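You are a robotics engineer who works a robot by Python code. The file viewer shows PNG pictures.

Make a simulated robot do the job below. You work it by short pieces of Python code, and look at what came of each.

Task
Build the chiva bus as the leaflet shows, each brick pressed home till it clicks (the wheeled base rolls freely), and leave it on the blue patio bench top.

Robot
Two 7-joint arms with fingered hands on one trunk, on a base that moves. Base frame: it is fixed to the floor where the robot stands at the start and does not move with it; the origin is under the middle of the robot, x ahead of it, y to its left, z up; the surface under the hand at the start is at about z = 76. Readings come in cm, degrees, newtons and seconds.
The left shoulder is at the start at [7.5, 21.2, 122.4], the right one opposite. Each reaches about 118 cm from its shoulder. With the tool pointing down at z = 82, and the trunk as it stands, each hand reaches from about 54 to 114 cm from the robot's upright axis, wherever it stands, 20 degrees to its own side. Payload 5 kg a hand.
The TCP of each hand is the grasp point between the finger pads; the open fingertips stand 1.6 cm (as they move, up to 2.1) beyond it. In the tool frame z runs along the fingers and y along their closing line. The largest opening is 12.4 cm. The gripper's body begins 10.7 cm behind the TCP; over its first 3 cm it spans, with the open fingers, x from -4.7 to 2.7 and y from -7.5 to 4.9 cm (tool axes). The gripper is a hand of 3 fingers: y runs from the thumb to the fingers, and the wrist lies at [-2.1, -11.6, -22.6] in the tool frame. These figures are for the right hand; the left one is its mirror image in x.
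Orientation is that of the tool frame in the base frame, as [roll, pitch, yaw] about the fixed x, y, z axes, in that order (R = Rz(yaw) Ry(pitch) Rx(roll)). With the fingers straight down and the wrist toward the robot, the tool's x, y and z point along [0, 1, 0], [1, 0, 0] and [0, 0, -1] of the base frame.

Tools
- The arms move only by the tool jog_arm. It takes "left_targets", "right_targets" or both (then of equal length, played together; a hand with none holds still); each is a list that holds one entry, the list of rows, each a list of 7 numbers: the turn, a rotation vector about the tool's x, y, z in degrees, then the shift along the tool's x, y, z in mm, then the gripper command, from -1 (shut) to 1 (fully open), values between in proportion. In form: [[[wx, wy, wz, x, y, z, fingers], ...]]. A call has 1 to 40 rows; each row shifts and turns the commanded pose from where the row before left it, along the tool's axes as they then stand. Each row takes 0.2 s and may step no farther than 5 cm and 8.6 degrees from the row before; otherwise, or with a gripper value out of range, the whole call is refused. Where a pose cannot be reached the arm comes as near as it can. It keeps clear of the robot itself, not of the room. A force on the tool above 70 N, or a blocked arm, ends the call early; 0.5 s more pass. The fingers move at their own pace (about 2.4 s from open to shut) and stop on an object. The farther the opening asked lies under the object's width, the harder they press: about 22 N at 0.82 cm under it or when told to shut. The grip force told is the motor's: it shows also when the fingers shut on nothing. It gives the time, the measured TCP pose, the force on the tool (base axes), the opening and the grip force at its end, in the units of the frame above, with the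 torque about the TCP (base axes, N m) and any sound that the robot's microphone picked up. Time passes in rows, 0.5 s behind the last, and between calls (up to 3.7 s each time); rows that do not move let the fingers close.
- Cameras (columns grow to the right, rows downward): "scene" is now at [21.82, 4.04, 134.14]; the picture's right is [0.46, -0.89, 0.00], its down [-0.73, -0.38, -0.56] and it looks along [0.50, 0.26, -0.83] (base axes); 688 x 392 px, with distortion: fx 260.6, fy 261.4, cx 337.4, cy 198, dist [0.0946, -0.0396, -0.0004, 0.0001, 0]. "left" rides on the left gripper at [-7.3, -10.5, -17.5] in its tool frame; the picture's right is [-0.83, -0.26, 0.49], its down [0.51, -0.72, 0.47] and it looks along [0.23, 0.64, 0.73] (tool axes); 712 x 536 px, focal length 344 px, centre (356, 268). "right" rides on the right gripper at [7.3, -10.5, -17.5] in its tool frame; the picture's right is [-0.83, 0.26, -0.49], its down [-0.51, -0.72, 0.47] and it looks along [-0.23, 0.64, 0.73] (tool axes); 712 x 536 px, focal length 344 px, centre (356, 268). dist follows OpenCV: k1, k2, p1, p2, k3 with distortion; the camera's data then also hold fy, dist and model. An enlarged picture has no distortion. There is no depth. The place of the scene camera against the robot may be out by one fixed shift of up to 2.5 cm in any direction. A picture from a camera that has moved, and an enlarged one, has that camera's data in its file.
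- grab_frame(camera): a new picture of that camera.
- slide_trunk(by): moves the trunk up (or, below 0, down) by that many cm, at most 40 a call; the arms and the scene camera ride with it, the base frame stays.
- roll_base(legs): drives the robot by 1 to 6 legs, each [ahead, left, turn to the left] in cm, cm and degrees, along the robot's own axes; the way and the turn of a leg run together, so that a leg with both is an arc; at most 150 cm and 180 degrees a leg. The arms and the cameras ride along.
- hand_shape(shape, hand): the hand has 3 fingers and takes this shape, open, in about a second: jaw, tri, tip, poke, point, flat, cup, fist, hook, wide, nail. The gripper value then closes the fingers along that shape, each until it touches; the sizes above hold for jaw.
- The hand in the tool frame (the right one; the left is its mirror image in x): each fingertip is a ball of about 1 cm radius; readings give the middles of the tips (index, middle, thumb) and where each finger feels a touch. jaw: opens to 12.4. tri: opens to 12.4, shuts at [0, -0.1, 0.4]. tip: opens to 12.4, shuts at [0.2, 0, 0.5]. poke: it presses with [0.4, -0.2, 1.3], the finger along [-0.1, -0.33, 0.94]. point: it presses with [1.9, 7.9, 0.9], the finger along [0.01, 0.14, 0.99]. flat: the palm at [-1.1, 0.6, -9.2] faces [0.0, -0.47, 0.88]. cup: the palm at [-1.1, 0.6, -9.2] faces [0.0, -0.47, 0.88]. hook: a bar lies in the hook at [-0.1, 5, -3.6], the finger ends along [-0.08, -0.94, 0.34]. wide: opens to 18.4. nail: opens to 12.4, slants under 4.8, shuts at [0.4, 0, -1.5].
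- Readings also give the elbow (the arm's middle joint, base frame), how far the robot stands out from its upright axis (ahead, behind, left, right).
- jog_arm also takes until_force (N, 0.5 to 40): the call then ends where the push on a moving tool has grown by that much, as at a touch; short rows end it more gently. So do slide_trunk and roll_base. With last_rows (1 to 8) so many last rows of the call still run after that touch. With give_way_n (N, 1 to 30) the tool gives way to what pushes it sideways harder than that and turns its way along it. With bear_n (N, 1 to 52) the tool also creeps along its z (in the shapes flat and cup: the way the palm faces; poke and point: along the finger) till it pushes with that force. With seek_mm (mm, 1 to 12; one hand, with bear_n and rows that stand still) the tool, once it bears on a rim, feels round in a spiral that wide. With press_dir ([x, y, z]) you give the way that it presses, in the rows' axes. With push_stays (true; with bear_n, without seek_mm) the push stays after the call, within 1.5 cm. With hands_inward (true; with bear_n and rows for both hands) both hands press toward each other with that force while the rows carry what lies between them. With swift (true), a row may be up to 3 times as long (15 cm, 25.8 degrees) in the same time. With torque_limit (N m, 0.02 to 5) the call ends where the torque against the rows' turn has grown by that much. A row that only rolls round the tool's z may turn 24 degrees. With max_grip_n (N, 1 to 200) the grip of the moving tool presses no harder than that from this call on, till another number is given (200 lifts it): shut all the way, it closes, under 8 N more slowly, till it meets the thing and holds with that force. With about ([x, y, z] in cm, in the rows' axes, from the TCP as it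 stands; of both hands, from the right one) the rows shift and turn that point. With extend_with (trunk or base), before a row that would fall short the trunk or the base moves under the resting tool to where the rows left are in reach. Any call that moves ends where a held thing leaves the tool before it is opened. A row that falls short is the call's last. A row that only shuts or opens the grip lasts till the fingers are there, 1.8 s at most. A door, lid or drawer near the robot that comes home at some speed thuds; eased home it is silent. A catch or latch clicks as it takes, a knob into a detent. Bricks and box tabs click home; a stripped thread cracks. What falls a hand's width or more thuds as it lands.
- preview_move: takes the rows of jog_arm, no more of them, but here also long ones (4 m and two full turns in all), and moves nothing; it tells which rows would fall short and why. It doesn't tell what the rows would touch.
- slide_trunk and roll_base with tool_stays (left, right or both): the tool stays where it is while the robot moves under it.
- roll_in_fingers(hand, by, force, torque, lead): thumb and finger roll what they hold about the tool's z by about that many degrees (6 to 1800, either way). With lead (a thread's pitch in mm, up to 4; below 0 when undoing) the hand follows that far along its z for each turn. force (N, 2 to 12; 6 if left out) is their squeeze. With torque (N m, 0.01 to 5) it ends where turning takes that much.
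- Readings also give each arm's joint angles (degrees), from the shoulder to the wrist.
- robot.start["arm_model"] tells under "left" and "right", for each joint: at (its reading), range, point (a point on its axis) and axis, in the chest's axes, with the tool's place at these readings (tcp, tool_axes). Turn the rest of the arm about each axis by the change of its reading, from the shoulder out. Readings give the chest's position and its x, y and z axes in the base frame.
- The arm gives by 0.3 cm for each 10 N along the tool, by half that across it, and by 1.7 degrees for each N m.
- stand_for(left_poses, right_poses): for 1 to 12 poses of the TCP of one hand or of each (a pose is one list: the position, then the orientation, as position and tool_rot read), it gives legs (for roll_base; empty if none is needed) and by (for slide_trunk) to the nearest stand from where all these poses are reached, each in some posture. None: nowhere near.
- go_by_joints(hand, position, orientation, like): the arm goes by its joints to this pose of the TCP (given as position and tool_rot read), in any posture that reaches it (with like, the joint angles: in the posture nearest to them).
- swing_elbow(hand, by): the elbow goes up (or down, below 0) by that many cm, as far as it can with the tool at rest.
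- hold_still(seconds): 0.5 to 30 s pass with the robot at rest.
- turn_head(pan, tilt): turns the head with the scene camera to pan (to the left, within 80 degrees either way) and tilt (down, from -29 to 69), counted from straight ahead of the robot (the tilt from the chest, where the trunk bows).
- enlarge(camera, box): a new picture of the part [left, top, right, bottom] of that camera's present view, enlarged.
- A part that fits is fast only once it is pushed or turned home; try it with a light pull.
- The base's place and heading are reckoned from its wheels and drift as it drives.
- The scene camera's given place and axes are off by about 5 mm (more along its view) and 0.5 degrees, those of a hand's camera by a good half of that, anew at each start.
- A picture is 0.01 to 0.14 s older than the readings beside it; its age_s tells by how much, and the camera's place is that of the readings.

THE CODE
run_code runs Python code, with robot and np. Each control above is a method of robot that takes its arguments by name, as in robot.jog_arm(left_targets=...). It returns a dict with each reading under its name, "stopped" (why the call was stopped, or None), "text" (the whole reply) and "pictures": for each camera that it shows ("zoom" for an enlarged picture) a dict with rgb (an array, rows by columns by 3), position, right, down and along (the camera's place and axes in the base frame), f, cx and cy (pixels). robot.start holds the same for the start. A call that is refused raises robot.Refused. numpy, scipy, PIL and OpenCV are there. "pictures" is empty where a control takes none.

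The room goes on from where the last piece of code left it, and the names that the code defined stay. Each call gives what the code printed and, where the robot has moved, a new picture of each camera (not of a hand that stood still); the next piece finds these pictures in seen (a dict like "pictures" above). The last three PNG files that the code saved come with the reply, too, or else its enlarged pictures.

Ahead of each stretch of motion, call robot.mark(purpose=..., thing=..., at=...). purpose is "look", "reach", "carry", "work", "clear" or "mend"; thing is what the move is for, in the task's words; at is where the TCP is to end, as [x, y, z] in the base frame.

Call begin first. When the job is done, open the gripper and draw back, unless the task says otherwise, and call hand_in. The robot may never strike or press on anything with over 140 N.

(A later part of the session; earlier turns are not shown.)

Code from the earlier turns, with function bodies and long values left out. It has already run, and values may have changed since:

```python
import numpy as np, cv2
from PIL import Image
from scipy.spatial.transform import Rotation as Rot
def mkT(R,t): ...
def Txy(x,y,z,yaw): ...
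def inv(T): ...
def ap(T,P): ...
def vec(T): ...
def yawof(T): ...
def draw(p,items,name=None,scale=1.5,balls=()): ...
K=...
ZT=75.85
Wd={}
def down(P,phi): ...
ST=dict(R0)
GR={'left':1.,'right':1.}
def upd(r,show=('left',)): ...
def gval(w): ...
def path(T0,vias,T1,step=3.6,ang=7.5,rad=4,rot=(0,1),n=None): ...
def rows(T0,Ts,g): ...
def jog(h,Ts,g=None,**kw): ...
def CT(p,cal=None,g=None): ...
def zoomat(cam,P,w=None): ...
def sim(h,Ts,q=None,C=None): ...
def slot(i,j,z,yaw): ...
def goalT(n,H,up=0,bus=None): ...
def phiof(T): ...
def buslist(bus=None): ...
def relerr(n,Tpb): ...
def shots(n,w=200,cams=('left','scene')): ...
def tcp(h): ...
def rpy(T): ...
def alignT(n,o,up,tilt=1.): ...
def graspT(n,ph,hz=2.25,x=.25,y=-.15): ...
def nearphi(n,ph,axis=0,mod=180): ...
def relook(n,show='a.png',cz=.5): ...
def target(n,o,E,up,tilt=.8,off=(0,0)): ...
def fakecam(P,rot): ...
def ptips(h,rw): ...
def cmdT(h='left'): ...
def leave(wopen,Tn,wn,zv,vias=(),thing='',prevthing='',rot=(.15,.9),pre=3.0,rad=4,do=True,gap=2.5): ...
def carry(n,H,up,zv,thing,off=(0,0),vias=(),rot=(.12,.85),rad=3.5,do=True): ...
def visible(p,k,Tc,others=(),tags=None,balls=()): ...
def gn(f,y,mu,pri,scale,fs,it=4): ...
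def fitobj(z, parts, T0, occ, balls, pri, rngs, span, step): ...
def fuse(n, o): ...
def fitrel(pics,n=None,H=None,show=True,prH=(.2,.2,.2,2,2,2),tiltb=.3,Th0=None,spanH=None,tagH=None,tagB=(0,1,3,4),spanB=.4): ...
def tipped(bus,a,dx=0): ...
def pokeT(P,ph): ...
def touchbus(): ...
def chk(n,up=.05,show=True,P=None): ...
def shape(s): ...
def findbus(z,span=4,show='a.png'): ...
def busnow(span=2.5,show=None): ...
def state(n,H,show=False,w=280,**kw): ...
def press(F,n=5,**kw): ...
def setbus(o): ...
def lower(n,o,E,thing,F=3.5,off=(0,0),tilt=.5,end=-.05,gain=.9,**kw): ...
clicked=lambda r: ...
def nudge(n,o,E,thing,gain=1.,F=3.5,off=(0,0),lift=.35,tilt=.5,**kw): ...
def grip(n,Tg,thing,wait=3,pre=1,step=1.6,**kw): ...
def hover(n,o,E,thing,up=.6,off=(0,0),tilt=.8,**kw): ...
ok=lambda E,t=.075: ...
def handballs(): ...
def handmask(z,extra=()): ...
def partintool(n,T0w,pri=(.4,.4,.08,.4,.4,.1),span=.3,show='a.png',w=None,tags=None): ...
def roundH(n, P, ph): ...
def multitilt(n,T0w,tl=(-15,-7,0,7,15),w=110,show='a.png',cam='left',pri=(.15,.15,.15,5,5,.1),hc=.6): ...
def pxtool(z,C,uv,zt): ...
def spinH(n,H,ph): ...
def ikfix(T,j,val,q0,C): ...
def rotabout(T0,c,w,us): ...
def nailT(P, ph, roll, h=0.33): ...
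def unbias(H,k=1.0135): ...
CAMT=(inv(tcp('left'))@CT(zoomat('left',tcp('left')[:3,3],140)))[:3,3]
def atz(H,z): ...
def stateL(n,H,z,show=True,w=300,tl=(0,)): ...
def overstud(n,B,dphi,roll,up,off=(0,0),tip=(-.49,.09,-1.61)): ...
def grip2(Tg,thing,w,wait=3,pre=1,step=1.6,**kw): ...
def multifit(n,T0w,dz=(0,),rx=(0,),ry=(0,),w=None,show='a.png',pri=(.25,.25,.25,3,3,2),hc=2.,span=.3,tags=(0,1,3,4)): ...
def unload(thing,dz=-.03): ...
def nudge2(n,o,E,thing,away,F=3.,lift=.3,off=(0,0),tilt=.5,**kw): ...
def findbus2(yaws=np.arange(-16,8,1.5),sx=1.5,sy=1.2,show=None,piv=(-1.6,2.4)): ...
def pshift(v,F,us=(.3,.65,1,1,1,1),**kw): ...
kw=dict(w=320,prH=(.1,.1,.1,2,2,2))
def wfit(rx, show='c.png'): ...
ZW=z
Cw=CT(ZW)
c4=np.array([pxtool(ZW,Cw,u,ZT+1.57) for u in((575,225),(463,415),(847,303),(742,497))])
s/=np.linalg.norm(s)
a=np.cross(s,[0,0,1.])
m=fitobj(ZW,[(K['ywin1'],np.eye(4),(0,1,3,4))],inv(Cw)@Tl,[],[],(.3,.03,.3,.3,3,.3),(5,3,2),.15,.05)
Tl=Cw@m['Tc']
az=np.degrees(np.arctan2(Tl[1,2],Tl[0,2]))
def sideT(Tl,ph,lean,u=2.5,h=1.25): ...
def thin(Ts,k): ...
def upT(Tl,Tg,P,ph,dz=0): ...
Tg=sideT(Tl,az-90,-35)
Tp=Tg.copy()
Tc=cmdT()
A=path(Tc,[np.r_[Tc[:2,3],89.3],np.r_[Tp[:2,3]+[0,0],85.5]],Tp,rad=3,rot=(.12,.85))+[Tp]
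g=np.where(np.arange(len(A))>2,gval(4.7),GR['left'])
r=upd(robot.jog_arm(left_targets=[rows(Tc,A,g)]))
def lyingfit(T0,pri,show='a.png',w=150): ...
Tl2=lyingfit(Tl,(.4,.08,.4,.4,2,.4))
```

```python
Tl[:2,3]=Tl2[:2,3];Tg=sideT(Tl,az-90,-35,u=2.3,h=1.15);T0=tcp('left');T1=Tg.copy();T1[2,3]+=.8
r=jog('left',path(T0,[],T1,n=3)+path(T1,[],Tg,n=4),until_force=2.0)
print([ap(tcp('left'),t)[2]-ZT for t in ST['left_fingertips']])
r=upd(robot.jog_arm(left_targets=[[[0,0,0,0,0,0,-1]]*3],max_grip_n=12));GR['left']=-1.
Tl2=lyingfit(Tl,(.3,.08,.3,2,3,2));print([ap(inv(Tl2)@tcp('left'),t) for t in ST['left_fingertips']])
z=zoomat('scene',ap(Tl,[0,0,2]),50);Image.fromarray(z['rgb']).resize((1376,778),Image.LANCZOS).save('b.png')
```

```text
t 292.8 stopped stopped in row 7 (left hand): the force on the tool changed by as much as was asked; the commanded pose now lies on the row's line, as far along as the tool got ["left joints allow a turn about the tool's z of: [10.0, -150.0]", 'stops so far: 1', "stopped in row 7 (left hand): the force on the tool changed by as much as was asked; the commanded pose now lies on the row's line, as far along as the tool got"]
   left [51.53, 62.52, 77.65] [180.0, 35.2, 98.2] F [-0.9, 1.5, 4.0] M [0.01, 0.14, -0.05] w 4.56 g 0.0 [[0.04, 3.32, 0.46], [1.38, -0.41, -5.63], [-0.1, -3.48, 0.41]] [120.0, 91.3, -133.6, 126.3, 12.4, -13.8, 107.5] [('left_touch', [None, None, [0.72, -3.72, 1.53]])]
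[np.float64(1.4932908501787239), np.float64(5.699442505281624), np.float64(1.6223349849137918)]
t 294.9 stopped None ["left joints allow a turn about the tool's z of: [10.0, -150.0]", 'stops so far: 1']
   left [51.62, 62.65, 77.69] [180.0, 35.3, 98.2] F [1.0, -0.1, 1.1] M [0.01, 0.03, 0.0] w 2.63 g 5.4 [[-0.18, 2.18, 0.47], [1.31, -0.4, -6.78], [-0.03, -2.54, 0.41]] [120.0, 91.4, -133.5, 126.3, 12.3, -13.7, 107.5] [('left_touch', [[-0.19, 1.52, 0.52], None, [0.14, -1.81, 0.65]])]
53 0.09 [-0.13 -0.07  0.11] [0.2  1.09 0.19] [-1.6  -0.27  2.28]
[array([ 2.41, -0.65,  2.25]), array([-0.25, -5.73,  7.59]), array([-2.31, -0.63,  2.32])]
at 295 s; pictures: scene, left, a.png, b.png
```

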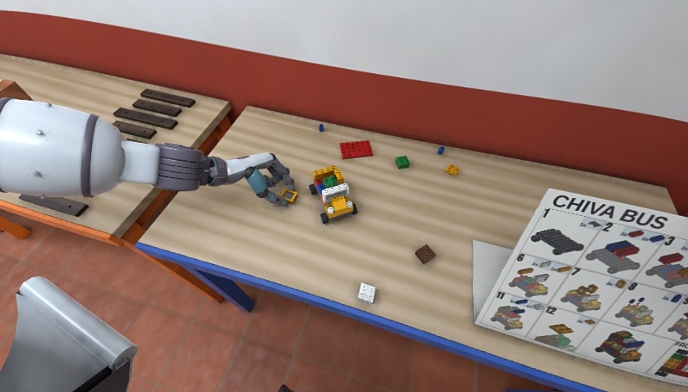

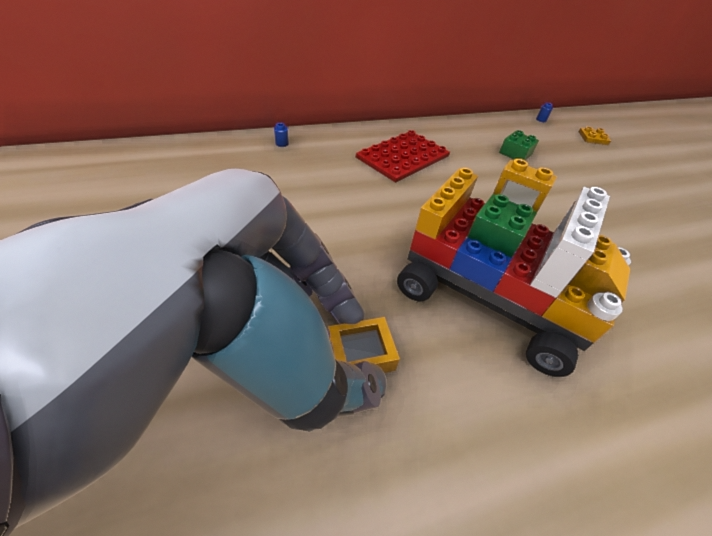

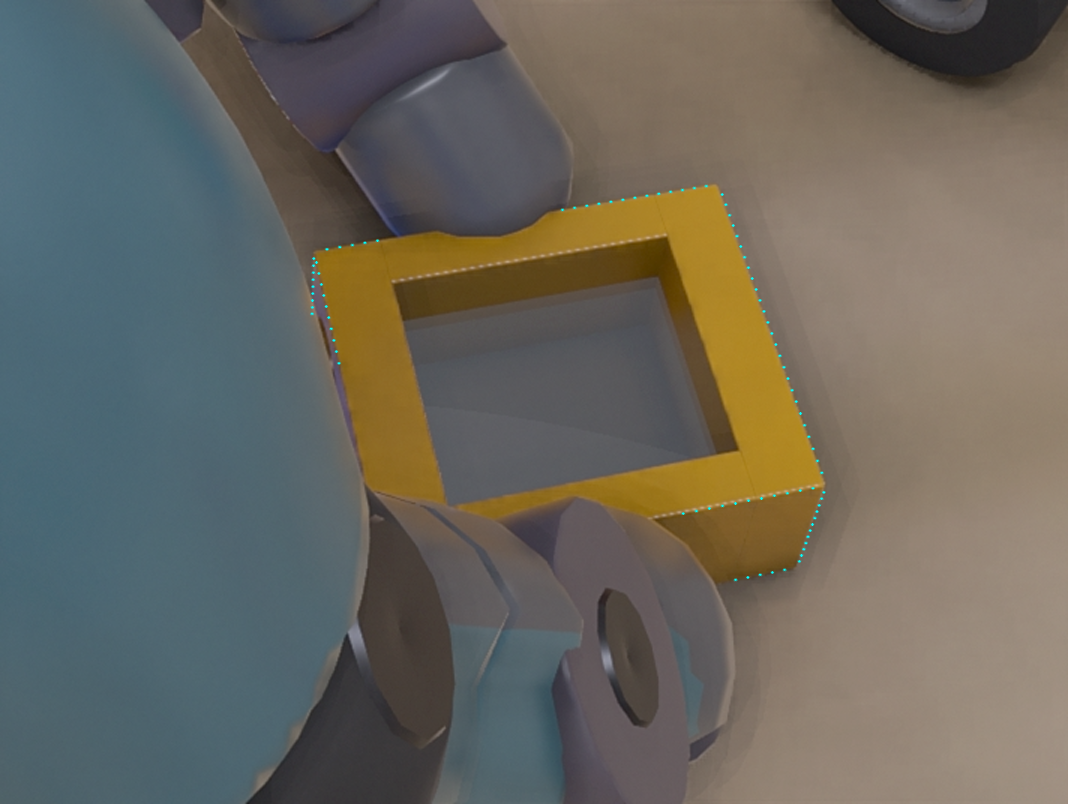

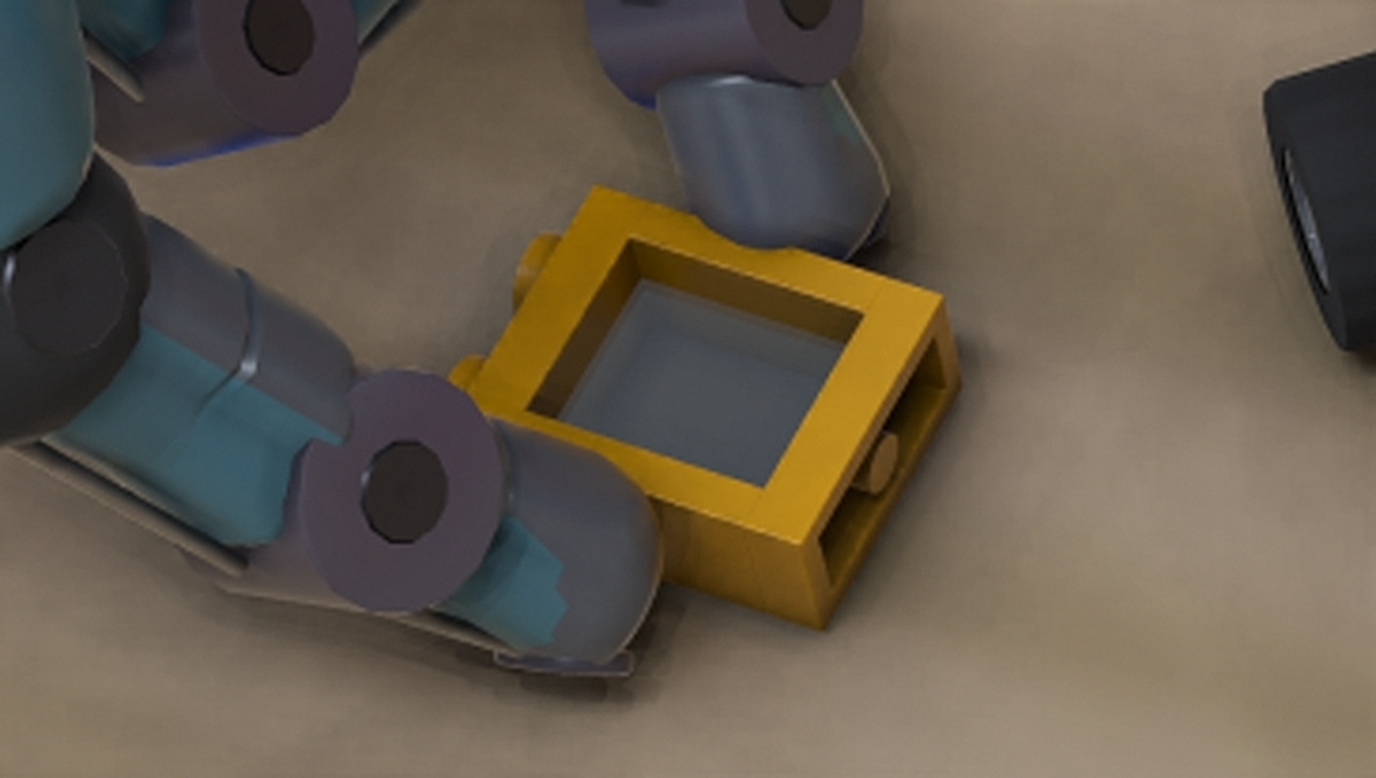

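```python
Tt=tcp('left');Tl3=Tl2.copy();Tl3[2,3]=ZT+.785;Hs=inv(Tt)@Tl3;Tc=cmdT()
Td=upT(Tl3,Tt,(49.5,63.5),-92);cor=np.array([[x,y,z] for x in(-1.57,1.57) for y in(-.785,.785) for z in(0,3.84)])
Ts=path(Tt,[],Td,ang=8.2);N=len(Ts);out=[]
for i,T in enumerate(Ts):
    T=T.copy();lo=min(ap(T@Hs,c)[2] for c in cor);T[2,3]+=ZT+.9-lo;out.append(T)
Tu=Tt.copy();Tu[2,3]+=.6;out=[Tu]+out+[out[-1]];print(N,[round(T[2,3]-ZT,1) for T in out]);sim('left',out)
print(robot.preview_move(left_targets=[rows(Tc,out,-1)])['text'])
print('cam height',ap(out[-1],CAMT))
```

```text
cmd-meas [-0.06 -0.06 -0.07] [-0.06 -0.03  0.12] 6
18 [np.float64(2.4), np.float64(2.9), np.float64(3.1), np.float64(3.4), np.float64(3.7), np.float64(3.9), np.float64(4.1), np.float64(4.3), np.float64(4.4), np.float64(4.5), np.float64(4.5), np.float64(4.5), np.float64(4.5), np.float64(4.4), np.float64(4.2), np.float64(4.0), np.float64(3.8), np.float64(3.6), np.float64(3.5), np.float64(3.5)]
left leaf (46.5, 'hand', 11) wall (28.7, 'hand', 0) err 0.0 q [  88.   96. -109.  131. -120.  -11.  110.] elbow [  5.94  98.1  122.27]
every row is in reach
left fingertips at the last pose, as now bent (base frame): [[48.6, 61.1, 79.0], [43.6, 64.0, 84.3], [48.8, 65.9, 79.0]]
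cam height [30.14 74.57 83.19]
at 295 s; pictures: scene
```

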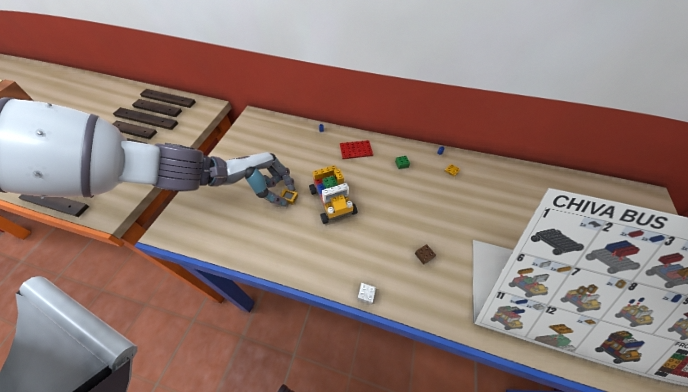

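```python
robot.mark(purpose='mend',thing='yellow side window',at=[float(a) for a in Td[:3,3]])
r=upd(robot.jog_arm(left_targets=[rows(Tc,out,-1)],max_grip_n=8))
Tw=tcp('left')@Hs;print(rpy(Tw));Tw2=lyingfit(Tw,(.2,.2,.2,6,3,3));print(rpy(Tw2),[ap(inv(Tw2)@tcp('left'),t) for t in ST['left_fingertips']])
z=zoomat('scene',ap(Tw,[0,0,2]),60);Image.fromarray(z['rgb']).resize((1376,778),Image.LANCZOS).save('b.png')
```

```text
t 299.6 stopped None ["left joints allow a turn about the tool's z of: [10.0, -150.0]", 'stops so far: 1']
   left [48.36, 63.59, 79.51] [178.2, -55.0, -0.7] F [-0.2, 0.2, -0.1] M [0.01, 0.0, 0.02] w 2.46 g 3.8 [[-0.18, 2.18, 0.47], [1.21, -0.38, -6.68], [-0.03, -2.54, 0.41]] [101.7, 96.3, -121.9, 130.4, -126.0, -9.4, 115.0] [('left_touch', [[-0.23, 1.38, 0.48], None, [-0.05, -1.73, 0.39]])]
[ 49.55  63.48  77.02   0.19   0.07 -92.3 ]
50 0.06 [-0.06 -0.04 -0.06] [ 1.26 -1.93 -0.38] [-1.62 -0.23  2.36]
[ 49.49  63.44  76.96   1.46  -1.85 -92.7 ] [array([ 2.45, -0.64,  2.24]), array([ 0.02, -5.6 ,  7.64]), array([-2.27, -0.65,  2.47])]
at 300 s; pictures: scene, left, a.png, b.png
```

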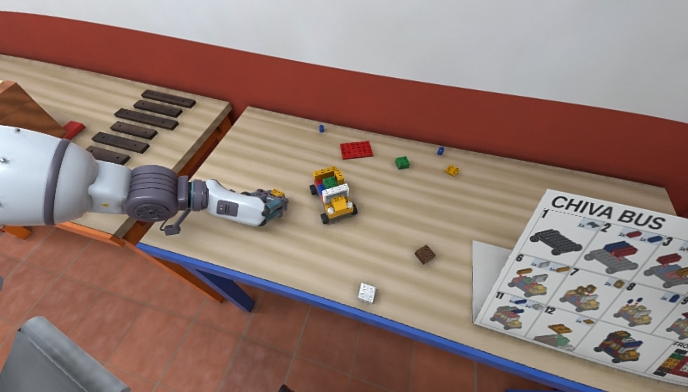

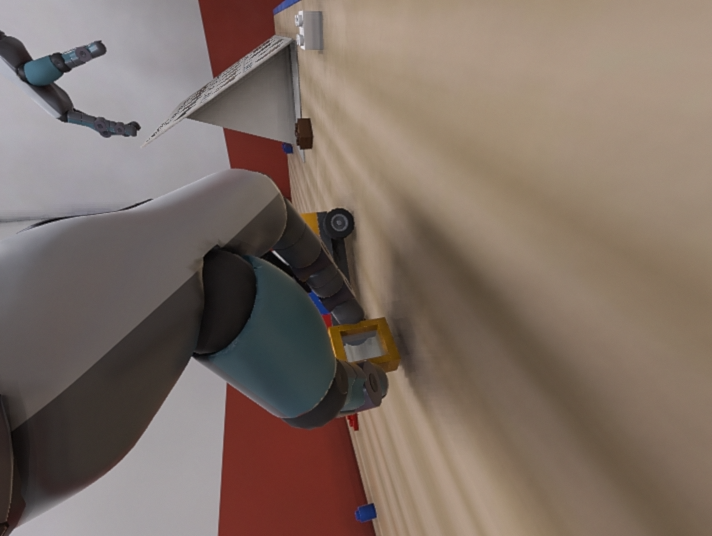

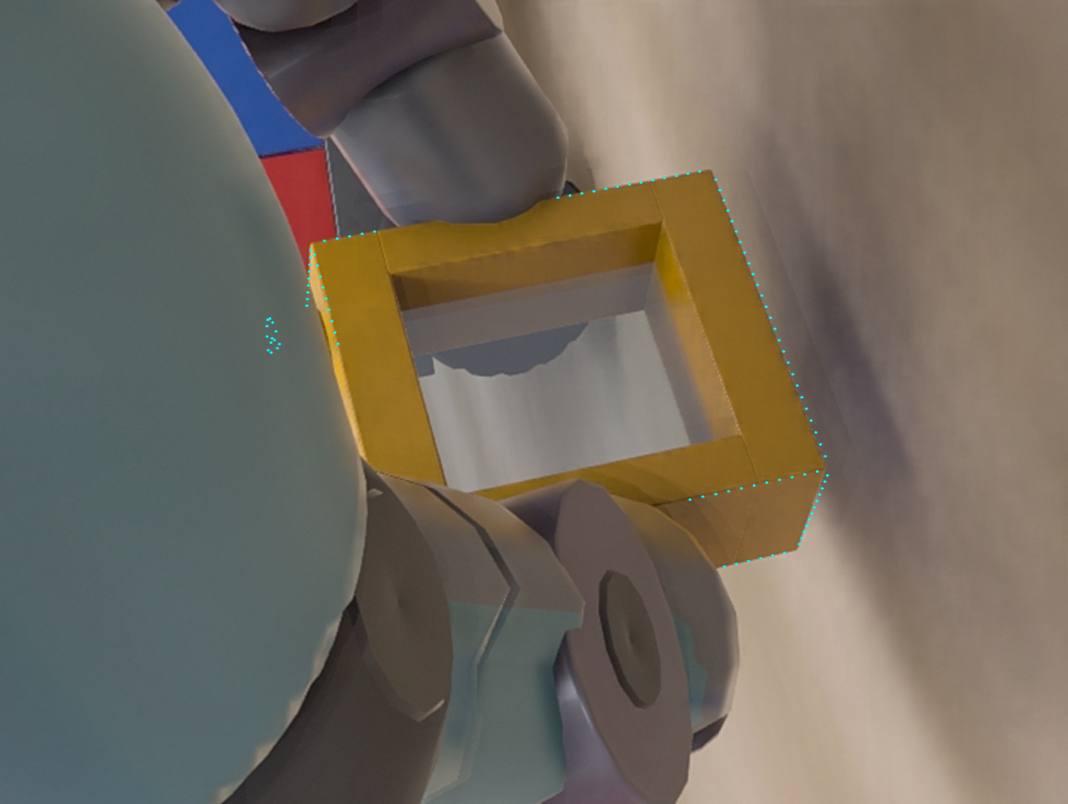

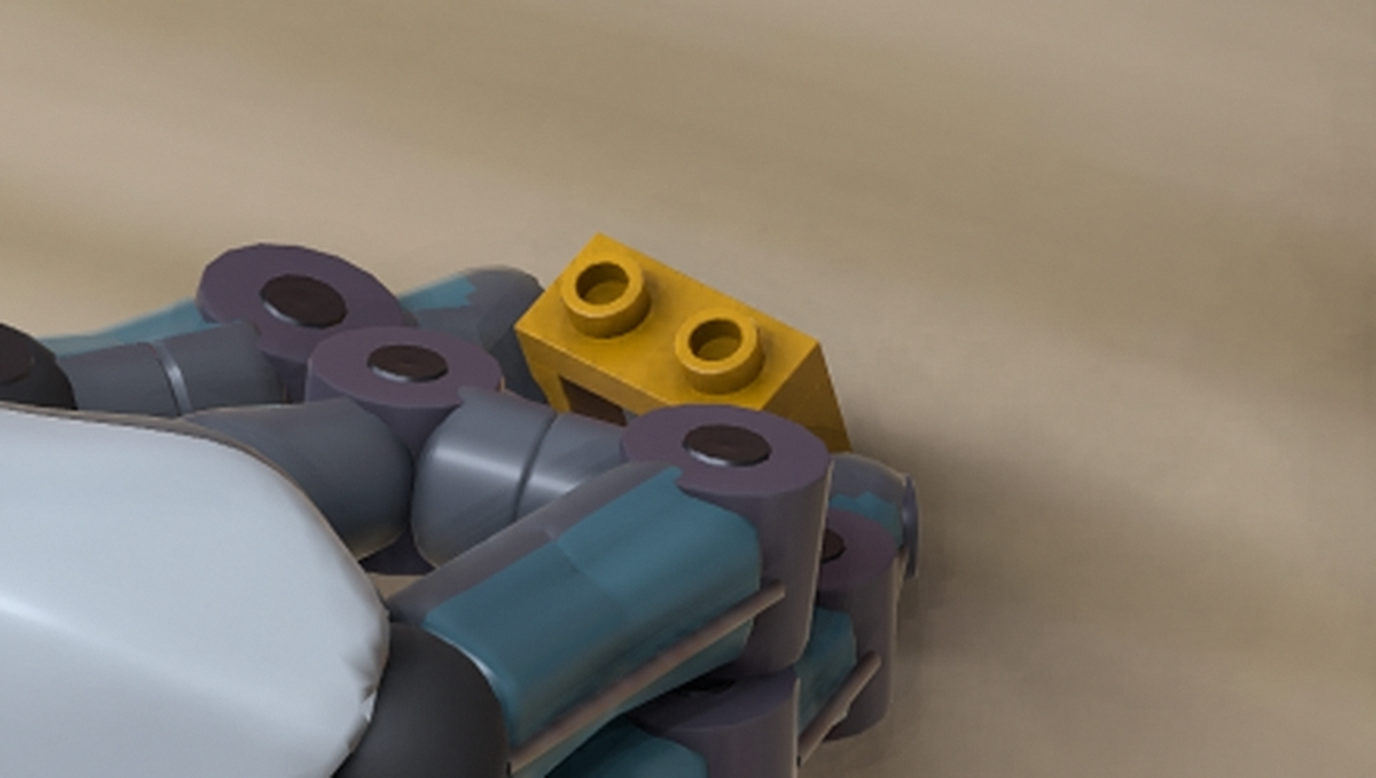

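```python
T0=tcp('left');Hs=inv(T0)@Tw2;Tg=Txy(*Tw2[:2,3],ZT-.25,yawof(Tw2))@mkT(Rot.from_rotvec(np.radians([.7,-.9,0])).as_matrix(),[0,0,0])@inv(Hs)
r=jog('left',path(T0,[],Tg,n=6),until_force=1.8)
Tw3=lyingfit(tcp('left')@Hs,(.2,.2,.2,4,3,3));print(rpy(Tw3))
```

```text
t 301.2 stopped stopped in row 5 (left hand): the force on the tool changed by as much as was asked; the commanded pose now lies on the row's line, as far along as the tool got ["left joints allow a turn about the tool's z of: [10.0, -150.0]", 'stops so far: 1', "stopped in row 5 (left hand): the force on the tool changed by as much as was asked; the commanded pose now lies on the row's line, as far along as the tool got"]
   left [48.53, 63.2, 78.6] [179.5, -54.6, -1.6] F [-0.1, -0.1, 0.3] M [0.01, 0.0, -0.02] w 2.44 g 4.3 [[-0.29, 2.21, 0.64], [1.3, -0.37, -6.68], [-0.03, -2.54, 0.41]] [103.7, 95.4, -124.6, 130.0, -120.2, -9.0, 108.9] [('left_touch', [[-0.23, 1.4, 0.49], None, [-0.13, -1.69, 0.42]])]
48 0.21 [0.03 0.   0.07] [-3.88  2.65  0.51] [-1.54 -0.23  2.34]
[ 49.59  63.39  76.01  -2.96   1.44 -92.24]
at 301 s; pictures: scene, left, a.png
```

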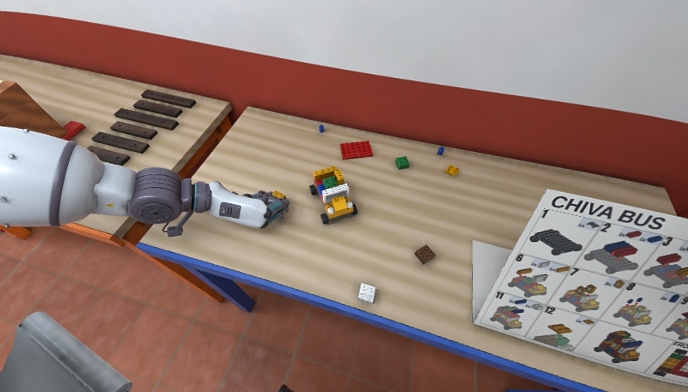

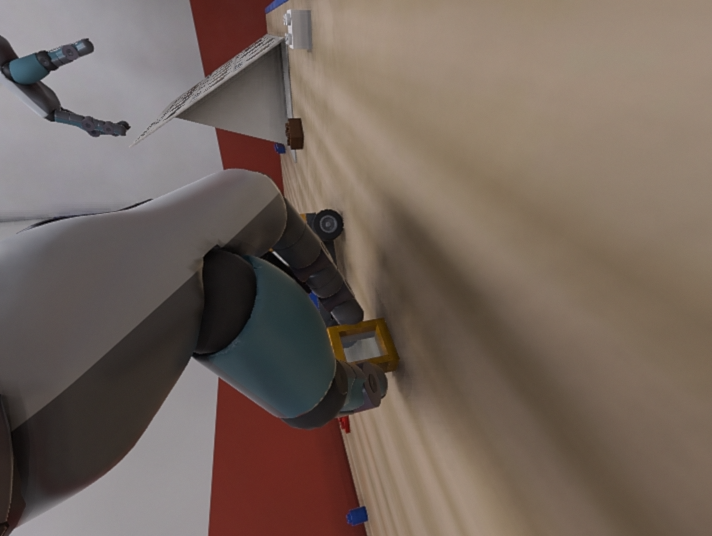

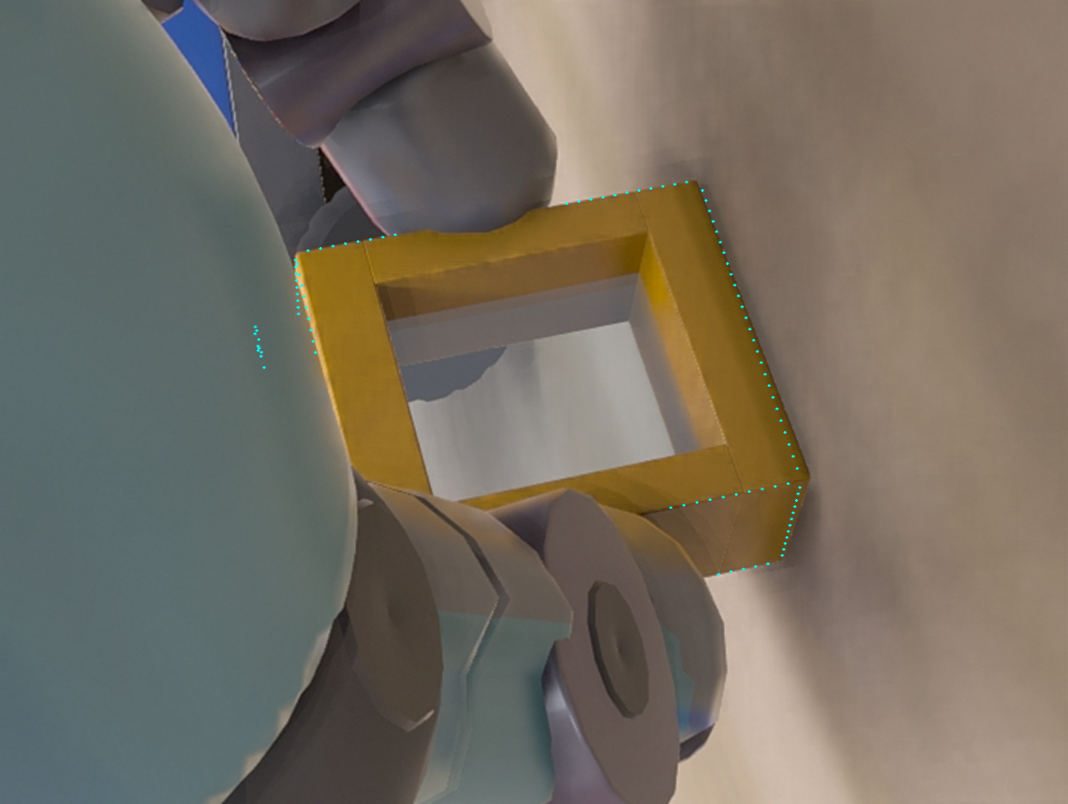

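```python
Wd['ywin1']=Txy(*Tw3[:2,3],ZT,yawof(Tw3))
def acrossT(n,hz,pitch):
    T=graspT(n,yawof(Wd[n])+90,hz,-.1,-.05);return rotabout(T,ap(T,[0,0,.4]),T[:3,0]*np.radians(-pitch),(1,))[0]
Tg=acrossT('ywin1',4.12,3.5);print(phiof(Tg))
Ts=leave(4.9,Tg,3.0,84.5,thing='yellow side window',prevthing='yellow side window',pre=2.7,rad=2,gap=4.5,rot=(.35,1),do=False);print(len(Ts))
for T in Ts[::2]:print([ap(inv(Wd['ywin1'])@T,t).round(1) for t in([0,3.4,1.6],[0,-3.4,1.6])])
```

```text
-2.237806289293164
  cmd-meas [-0.16  0.14 -0.03] [ 0.08 -0.04 -0.  ] 6
left leaf (43.3, 'cam', 23) wall (31.0, 'hand', 22) err 0.01 q [ 76.  88. -84. 139.  18. -51.  77.] elbow [ 11.63  97.93 119.69]
every row is in reach
left fingertips at the last pose, as now bent (base frame): [[51.9, 63.2, 79.5], [48.9, 64.7, 86.6], [47.1, 63.5, 79.4]]
23
[array([3.6, 0.3, 1.9]), array([-3.2,  0.3,  1.9])]
[array([3.6, 0.3, 2.6]), array([-3.2,  0.3,  2.6])]
[array([3.6, 0.3, 3.4]), array([-3.2,  0.3,  3.4])]
[array([3.6, 0.3, 4.2]), array([-3.2,  0.3,  4.1])]
[array([3.5, 0.5, 5. ]), array([-3.2, -0. ,  4.7])]
[array([3.2, 1.1, 6. ]), array([-3.2, -0.9,  5. ])]
[array([2.8, 1.7, 6.8]), array([-2.9, -1.7,  5.5])]
[array([2.3, 2.2, 7.6]), array([-2.5, -2.4,  6. ])]
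[array([1.5, 3. , 7.9]), array([-2. , -2.6,  6.4])]
[array([0.8, 3.5, 7. ]), array([-1.4, -2.8,  5.8])]
[array([0.2, 3.6, 6. ]), array([-0.5, -3.2,  5.2])]
[array([-0.1,  3.5,  5.4]), array([-0.1, -3.3,  5. ])]
at 301 s; pictures: scene
```

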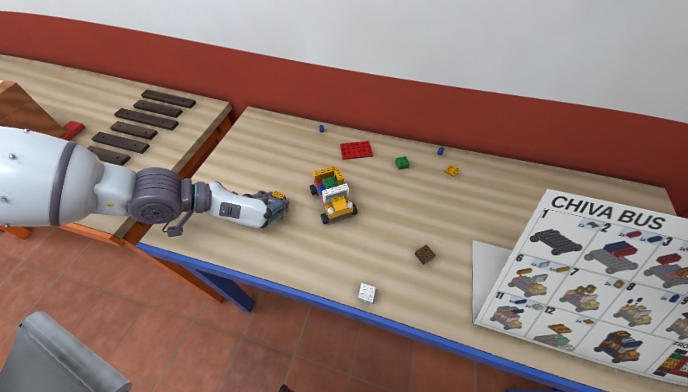

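```python
r=leave(4.9,Tg,3.0,84.8,thing='yellow side window',prevthing='yellow side window',pre=2.7,rad=2,gap=5.2,rot=(.35,1))
print(relook('ywin1'),rpy(Wd['ywin1']))
z=zoomat('scene',Wd['ywin1'][:3,3]+[0,0,2],60);Image.fromarray(z['rgb']).save('b.png')
```

```text
cmd-meas [-0.16  0.14 -0.03] [ 0.08 -0.04 -0.  ] 6
left leaf (43.3, 'cam', 23) wall (31.0, 'hand', 22) err 0.02 q [ 75.  88. -83. 139.  18. -51.  77.] elbow [ 11.62  97.93 119.67]
  release [-0.4, -1.0, -1.0] 5.17 []
t 308.4 stopped None ["left joints allow a turn about the tool's z of: [240.0, -100.0]", 'stops so far: 1']
   left [49.78, 63.51, 82.63] [176.5, 0.2, 87.8] F [0.7, -0.2, -0.2] M [-0.03, 0.0, 0.02] w 2.97 g 0.0 [[-0.25, 2.48, 0.48], [1.32, -0.44, -5.61], [0.02, -2.65, 0.44]] [87.8, 90.0, -92.0, 140.8, 22.4, -51.2, 74.3] []
  elbow [10.87, 97.63, 120.66] err [ 0.1  -0.07  0.14]
ywin1 183 0.27 moved [-0.01 -0.17 -0.1 ] 0.47
-0.09706954496688525 [ 49.55  63.21  75.89   0.     0.   -91.77]
at 308 s; pictures: scene, left, a.png, b.png
```

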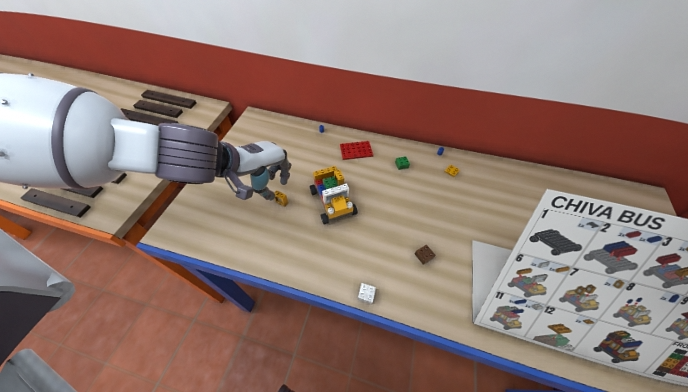

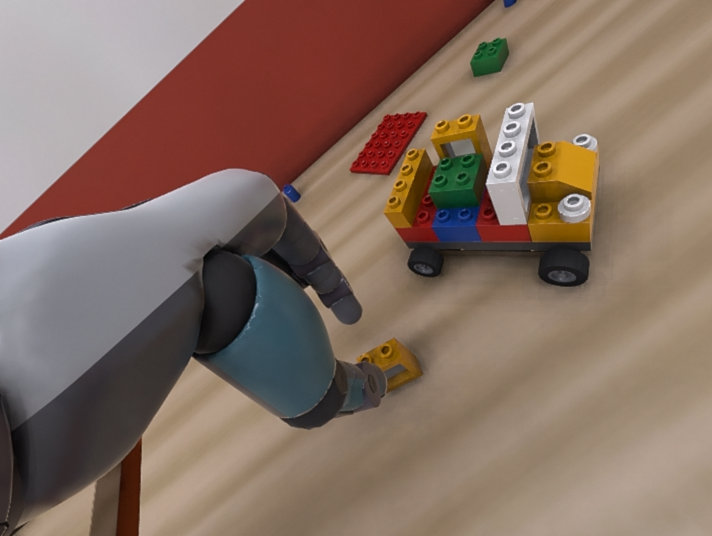

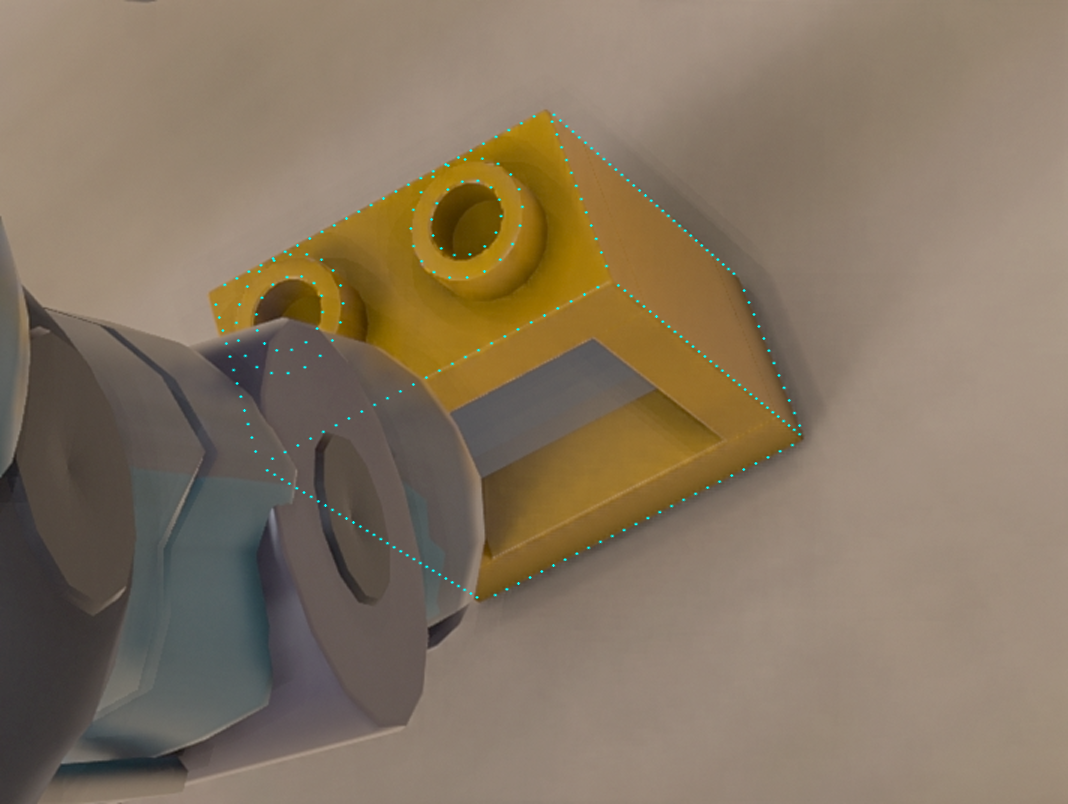

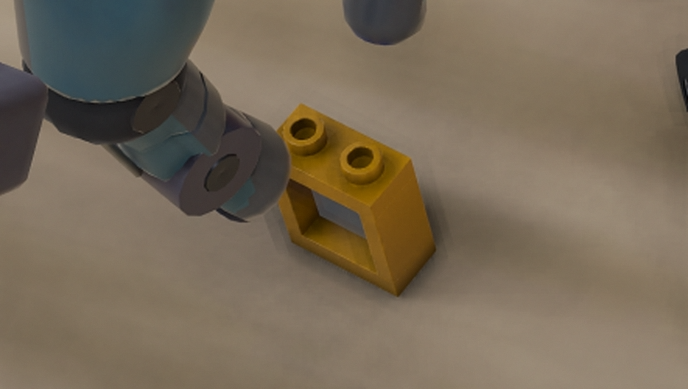

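```python
Tg=acrossT('ywin1',3.98,3.5)
r=grip('ywin1',Tg,'yellow side window',step=1.2,max_grip_n=16)
H=multifit('ywin1',Wd['ywin1'],rx=(-4,0,4),ry=(0,),hc=3.5,pri=(.2,.2,.12,3,3,3),show='c.png');print(phiof(goalT('ywin1',H)),[ap(inv(H),t) for t in ST['left_fingertips']])
z=zoomat('scene',Wd['ywin1'][:3,3]+[0,0,3],45);Image.fromarray(z['rgb']).save('b.png')
```

```text
t 311.5 stopped None ["left joints allow a turn about the tool's z of: [30.0, -100.0]", 'stops so far: 1']
   left [49.38, 63.39, 79.76] [176.5, 0.0, 88.5] F [0.5, 0.4, -0.2] M [0.01, 0.01, -0.01] w 1.08 g 16.7 [[-0.41, 1.41, 0.48], [1.17, -0.45, -6.78], [0.13, -1.43, 0.24]] [85.0, 87.9, -93.5, 139.2, 16.7, -51.3, 78.5] [('left_touch', [[-0.34, 0.83, 0.44], None, [-0.03, -0.71, 0.43]])]
0.29 0 -4 0 100 0.32 [ 49.3   63.3   76.12  -2.91  -0.49 -96.39] [-0.16 -0.53  3.74]
0.29 0 0 0 95 0.3 [ 49.33  63.31  76.1   -2.47  -0.36 -95.22] [-0.15 -0.5   3.76]
0.28 0 4 0 95 0.44 [ 49.47  63.36  76.01  -1.22  -0.06 -93.05] [-0.1  -0.37  3.86]
-36.540065320429896 [array([0.13, 1.58, 3.46]), array([-1.19, -1.21, 10.47]), array([-0.16, -1.31,  3.38])]
at 311 s; pictures: scene, left, c.png, b.png
```

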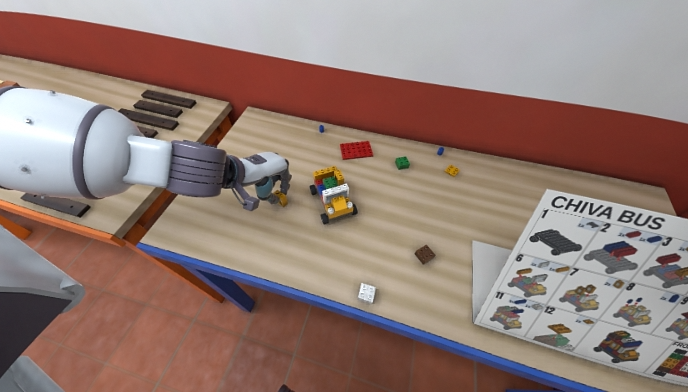

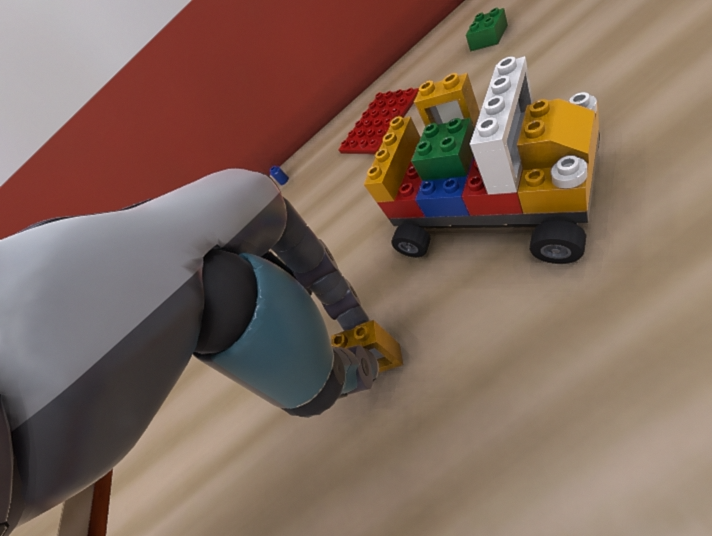

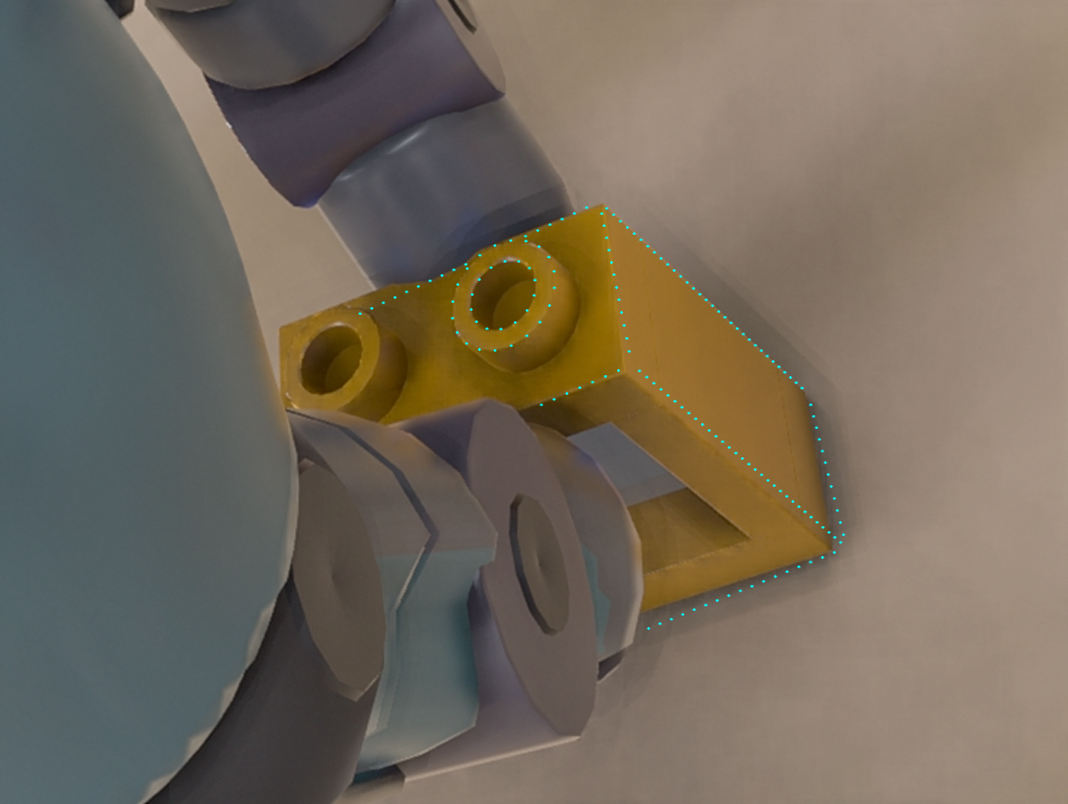

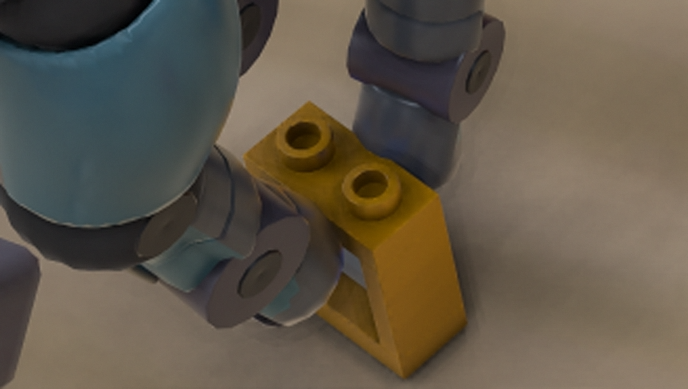

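```python
H=multifit('ywin1',Wd['ywin1']@Txy(0,0,0,-8),rx=(-2,0,2),ry=(-2,0,2),hc=3.5,pri=(.2,.2,.1,3,3,3),show='c.png');print(phiof(goalT('ywin1',H)),[ap(inv(H),t) for t in ST['left_fingertips']])
r=carry('ywin1',H,1.1,86.6,'yellow side window',off=(0,-.4),rad=2.5,vias=[ap(Wd['bus'],[-1.6,-6,9])],rot=(.15,.8))
H=multifit('ywin1',tcp('left')@H,rx=(-3,0,3),ry=(-2,0,2),hc=3.5,pri=(.1,.1,.1,3,3,3),show=None)
o,E=state('ywin1',H,True,**kw)
```

```text
0.33 0 2 2 135 0.26 [  49.66   63.44   75.92   -1.04    0.54 -100.56] [-0.01 -0.19  3.96]
0.33 0 -2 2 134 0.25 [  49.65   63.44   75.93   -1.09    0.51 -100.54] [-0.01 -0.2   3.95]
0.33 0 0 2 134 0.26 [  49.66   63.44   75.93   -1.07    0.52 -100.55] [-0.01 -0.19  3.95]
-32.32153940963418 [array([0.14, 1.36, 3.6 ]), array([-1.12, -1.29, 10.67]), array([ 0.06, -1.54,  3.61])]
  cmd-meas [-0.1  -0.09 -0.15] [0.01 0.14 0.11] 3
left leaf (36.7, 'hand', 7) wall (27.5, 'hand', 8) err 0.0 q [ 89.  80. -82. 134.  49. -41.  35.] elbow [ 17.85  96.82 117.61]
phi -32.32153940963418 9
t 313.7 stopped None ["left joints allow a turn about the tool's z of: [210.0, -120.0]", 'stops so far: 1']
   left [54.9, 53.91, 86.05] [175.7, 0.9, 57.8] F [0.2, -0.1, -0.3] M [-0.02, 0.0, 0.04] w 1.08 g 15.9 [[-0.41, 1.41, 0.48], [1.27, -0.21, -7.08], [-0.05, -1.56, 0.34]] [93.4, 80.3, -87.8, 134.6, 48.3, -40.8, 36.7] [('left_touch', [[-0.28, 0.84, 0.45], None, [-0.06, -0.91, 0.44]])]
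  elbow [18.37, 96.94, 118.57] err [-0.01 -0.11 -0.02]
0.38 0 0 0 132 0.38 [  54.89   53.83   82.16   -0.17   -0.75 -129.09] [-0.15 -0.26  3.89]
0.38 0 0 -2 132 0.37 [  54.89   53.83   82.17   -0.2    -0.77 -129.08] [-0.16 -0.26  3.88]
0.38 0 -3 0 132 0.34 [  54.87   53.84   82.18   -0.25   -0.78 -129.05] [-0.16 -0.28  3.86]
left: bus N1573 e0.38 [  56.1    51.06   78.18    0.15    0.13 -131.52] | part N134 e0.24 off [ 0.33 -0.33  1.11 -0.4  -1.07  2.18] in tool [-0.17 -0.26  3.88]
scene: bus N1672 e0.31 [  56.07   50.95   78.23    0.11    0.06 -131.58] | part N146 e0.30 off [ 0.24 -0.44  1.06 -0.91 -0.97  3.07] in tool [-0.16 -0.31  3.88]
fused [ 0.4  -0.46  1.26 -0.69 -1.13  2.52] sd [0.02 0.02 0.03 0.22 0.21 0.23] chi2 7.8
at 314 s; pictures: scene, left, c.png, a.png, b.png
```

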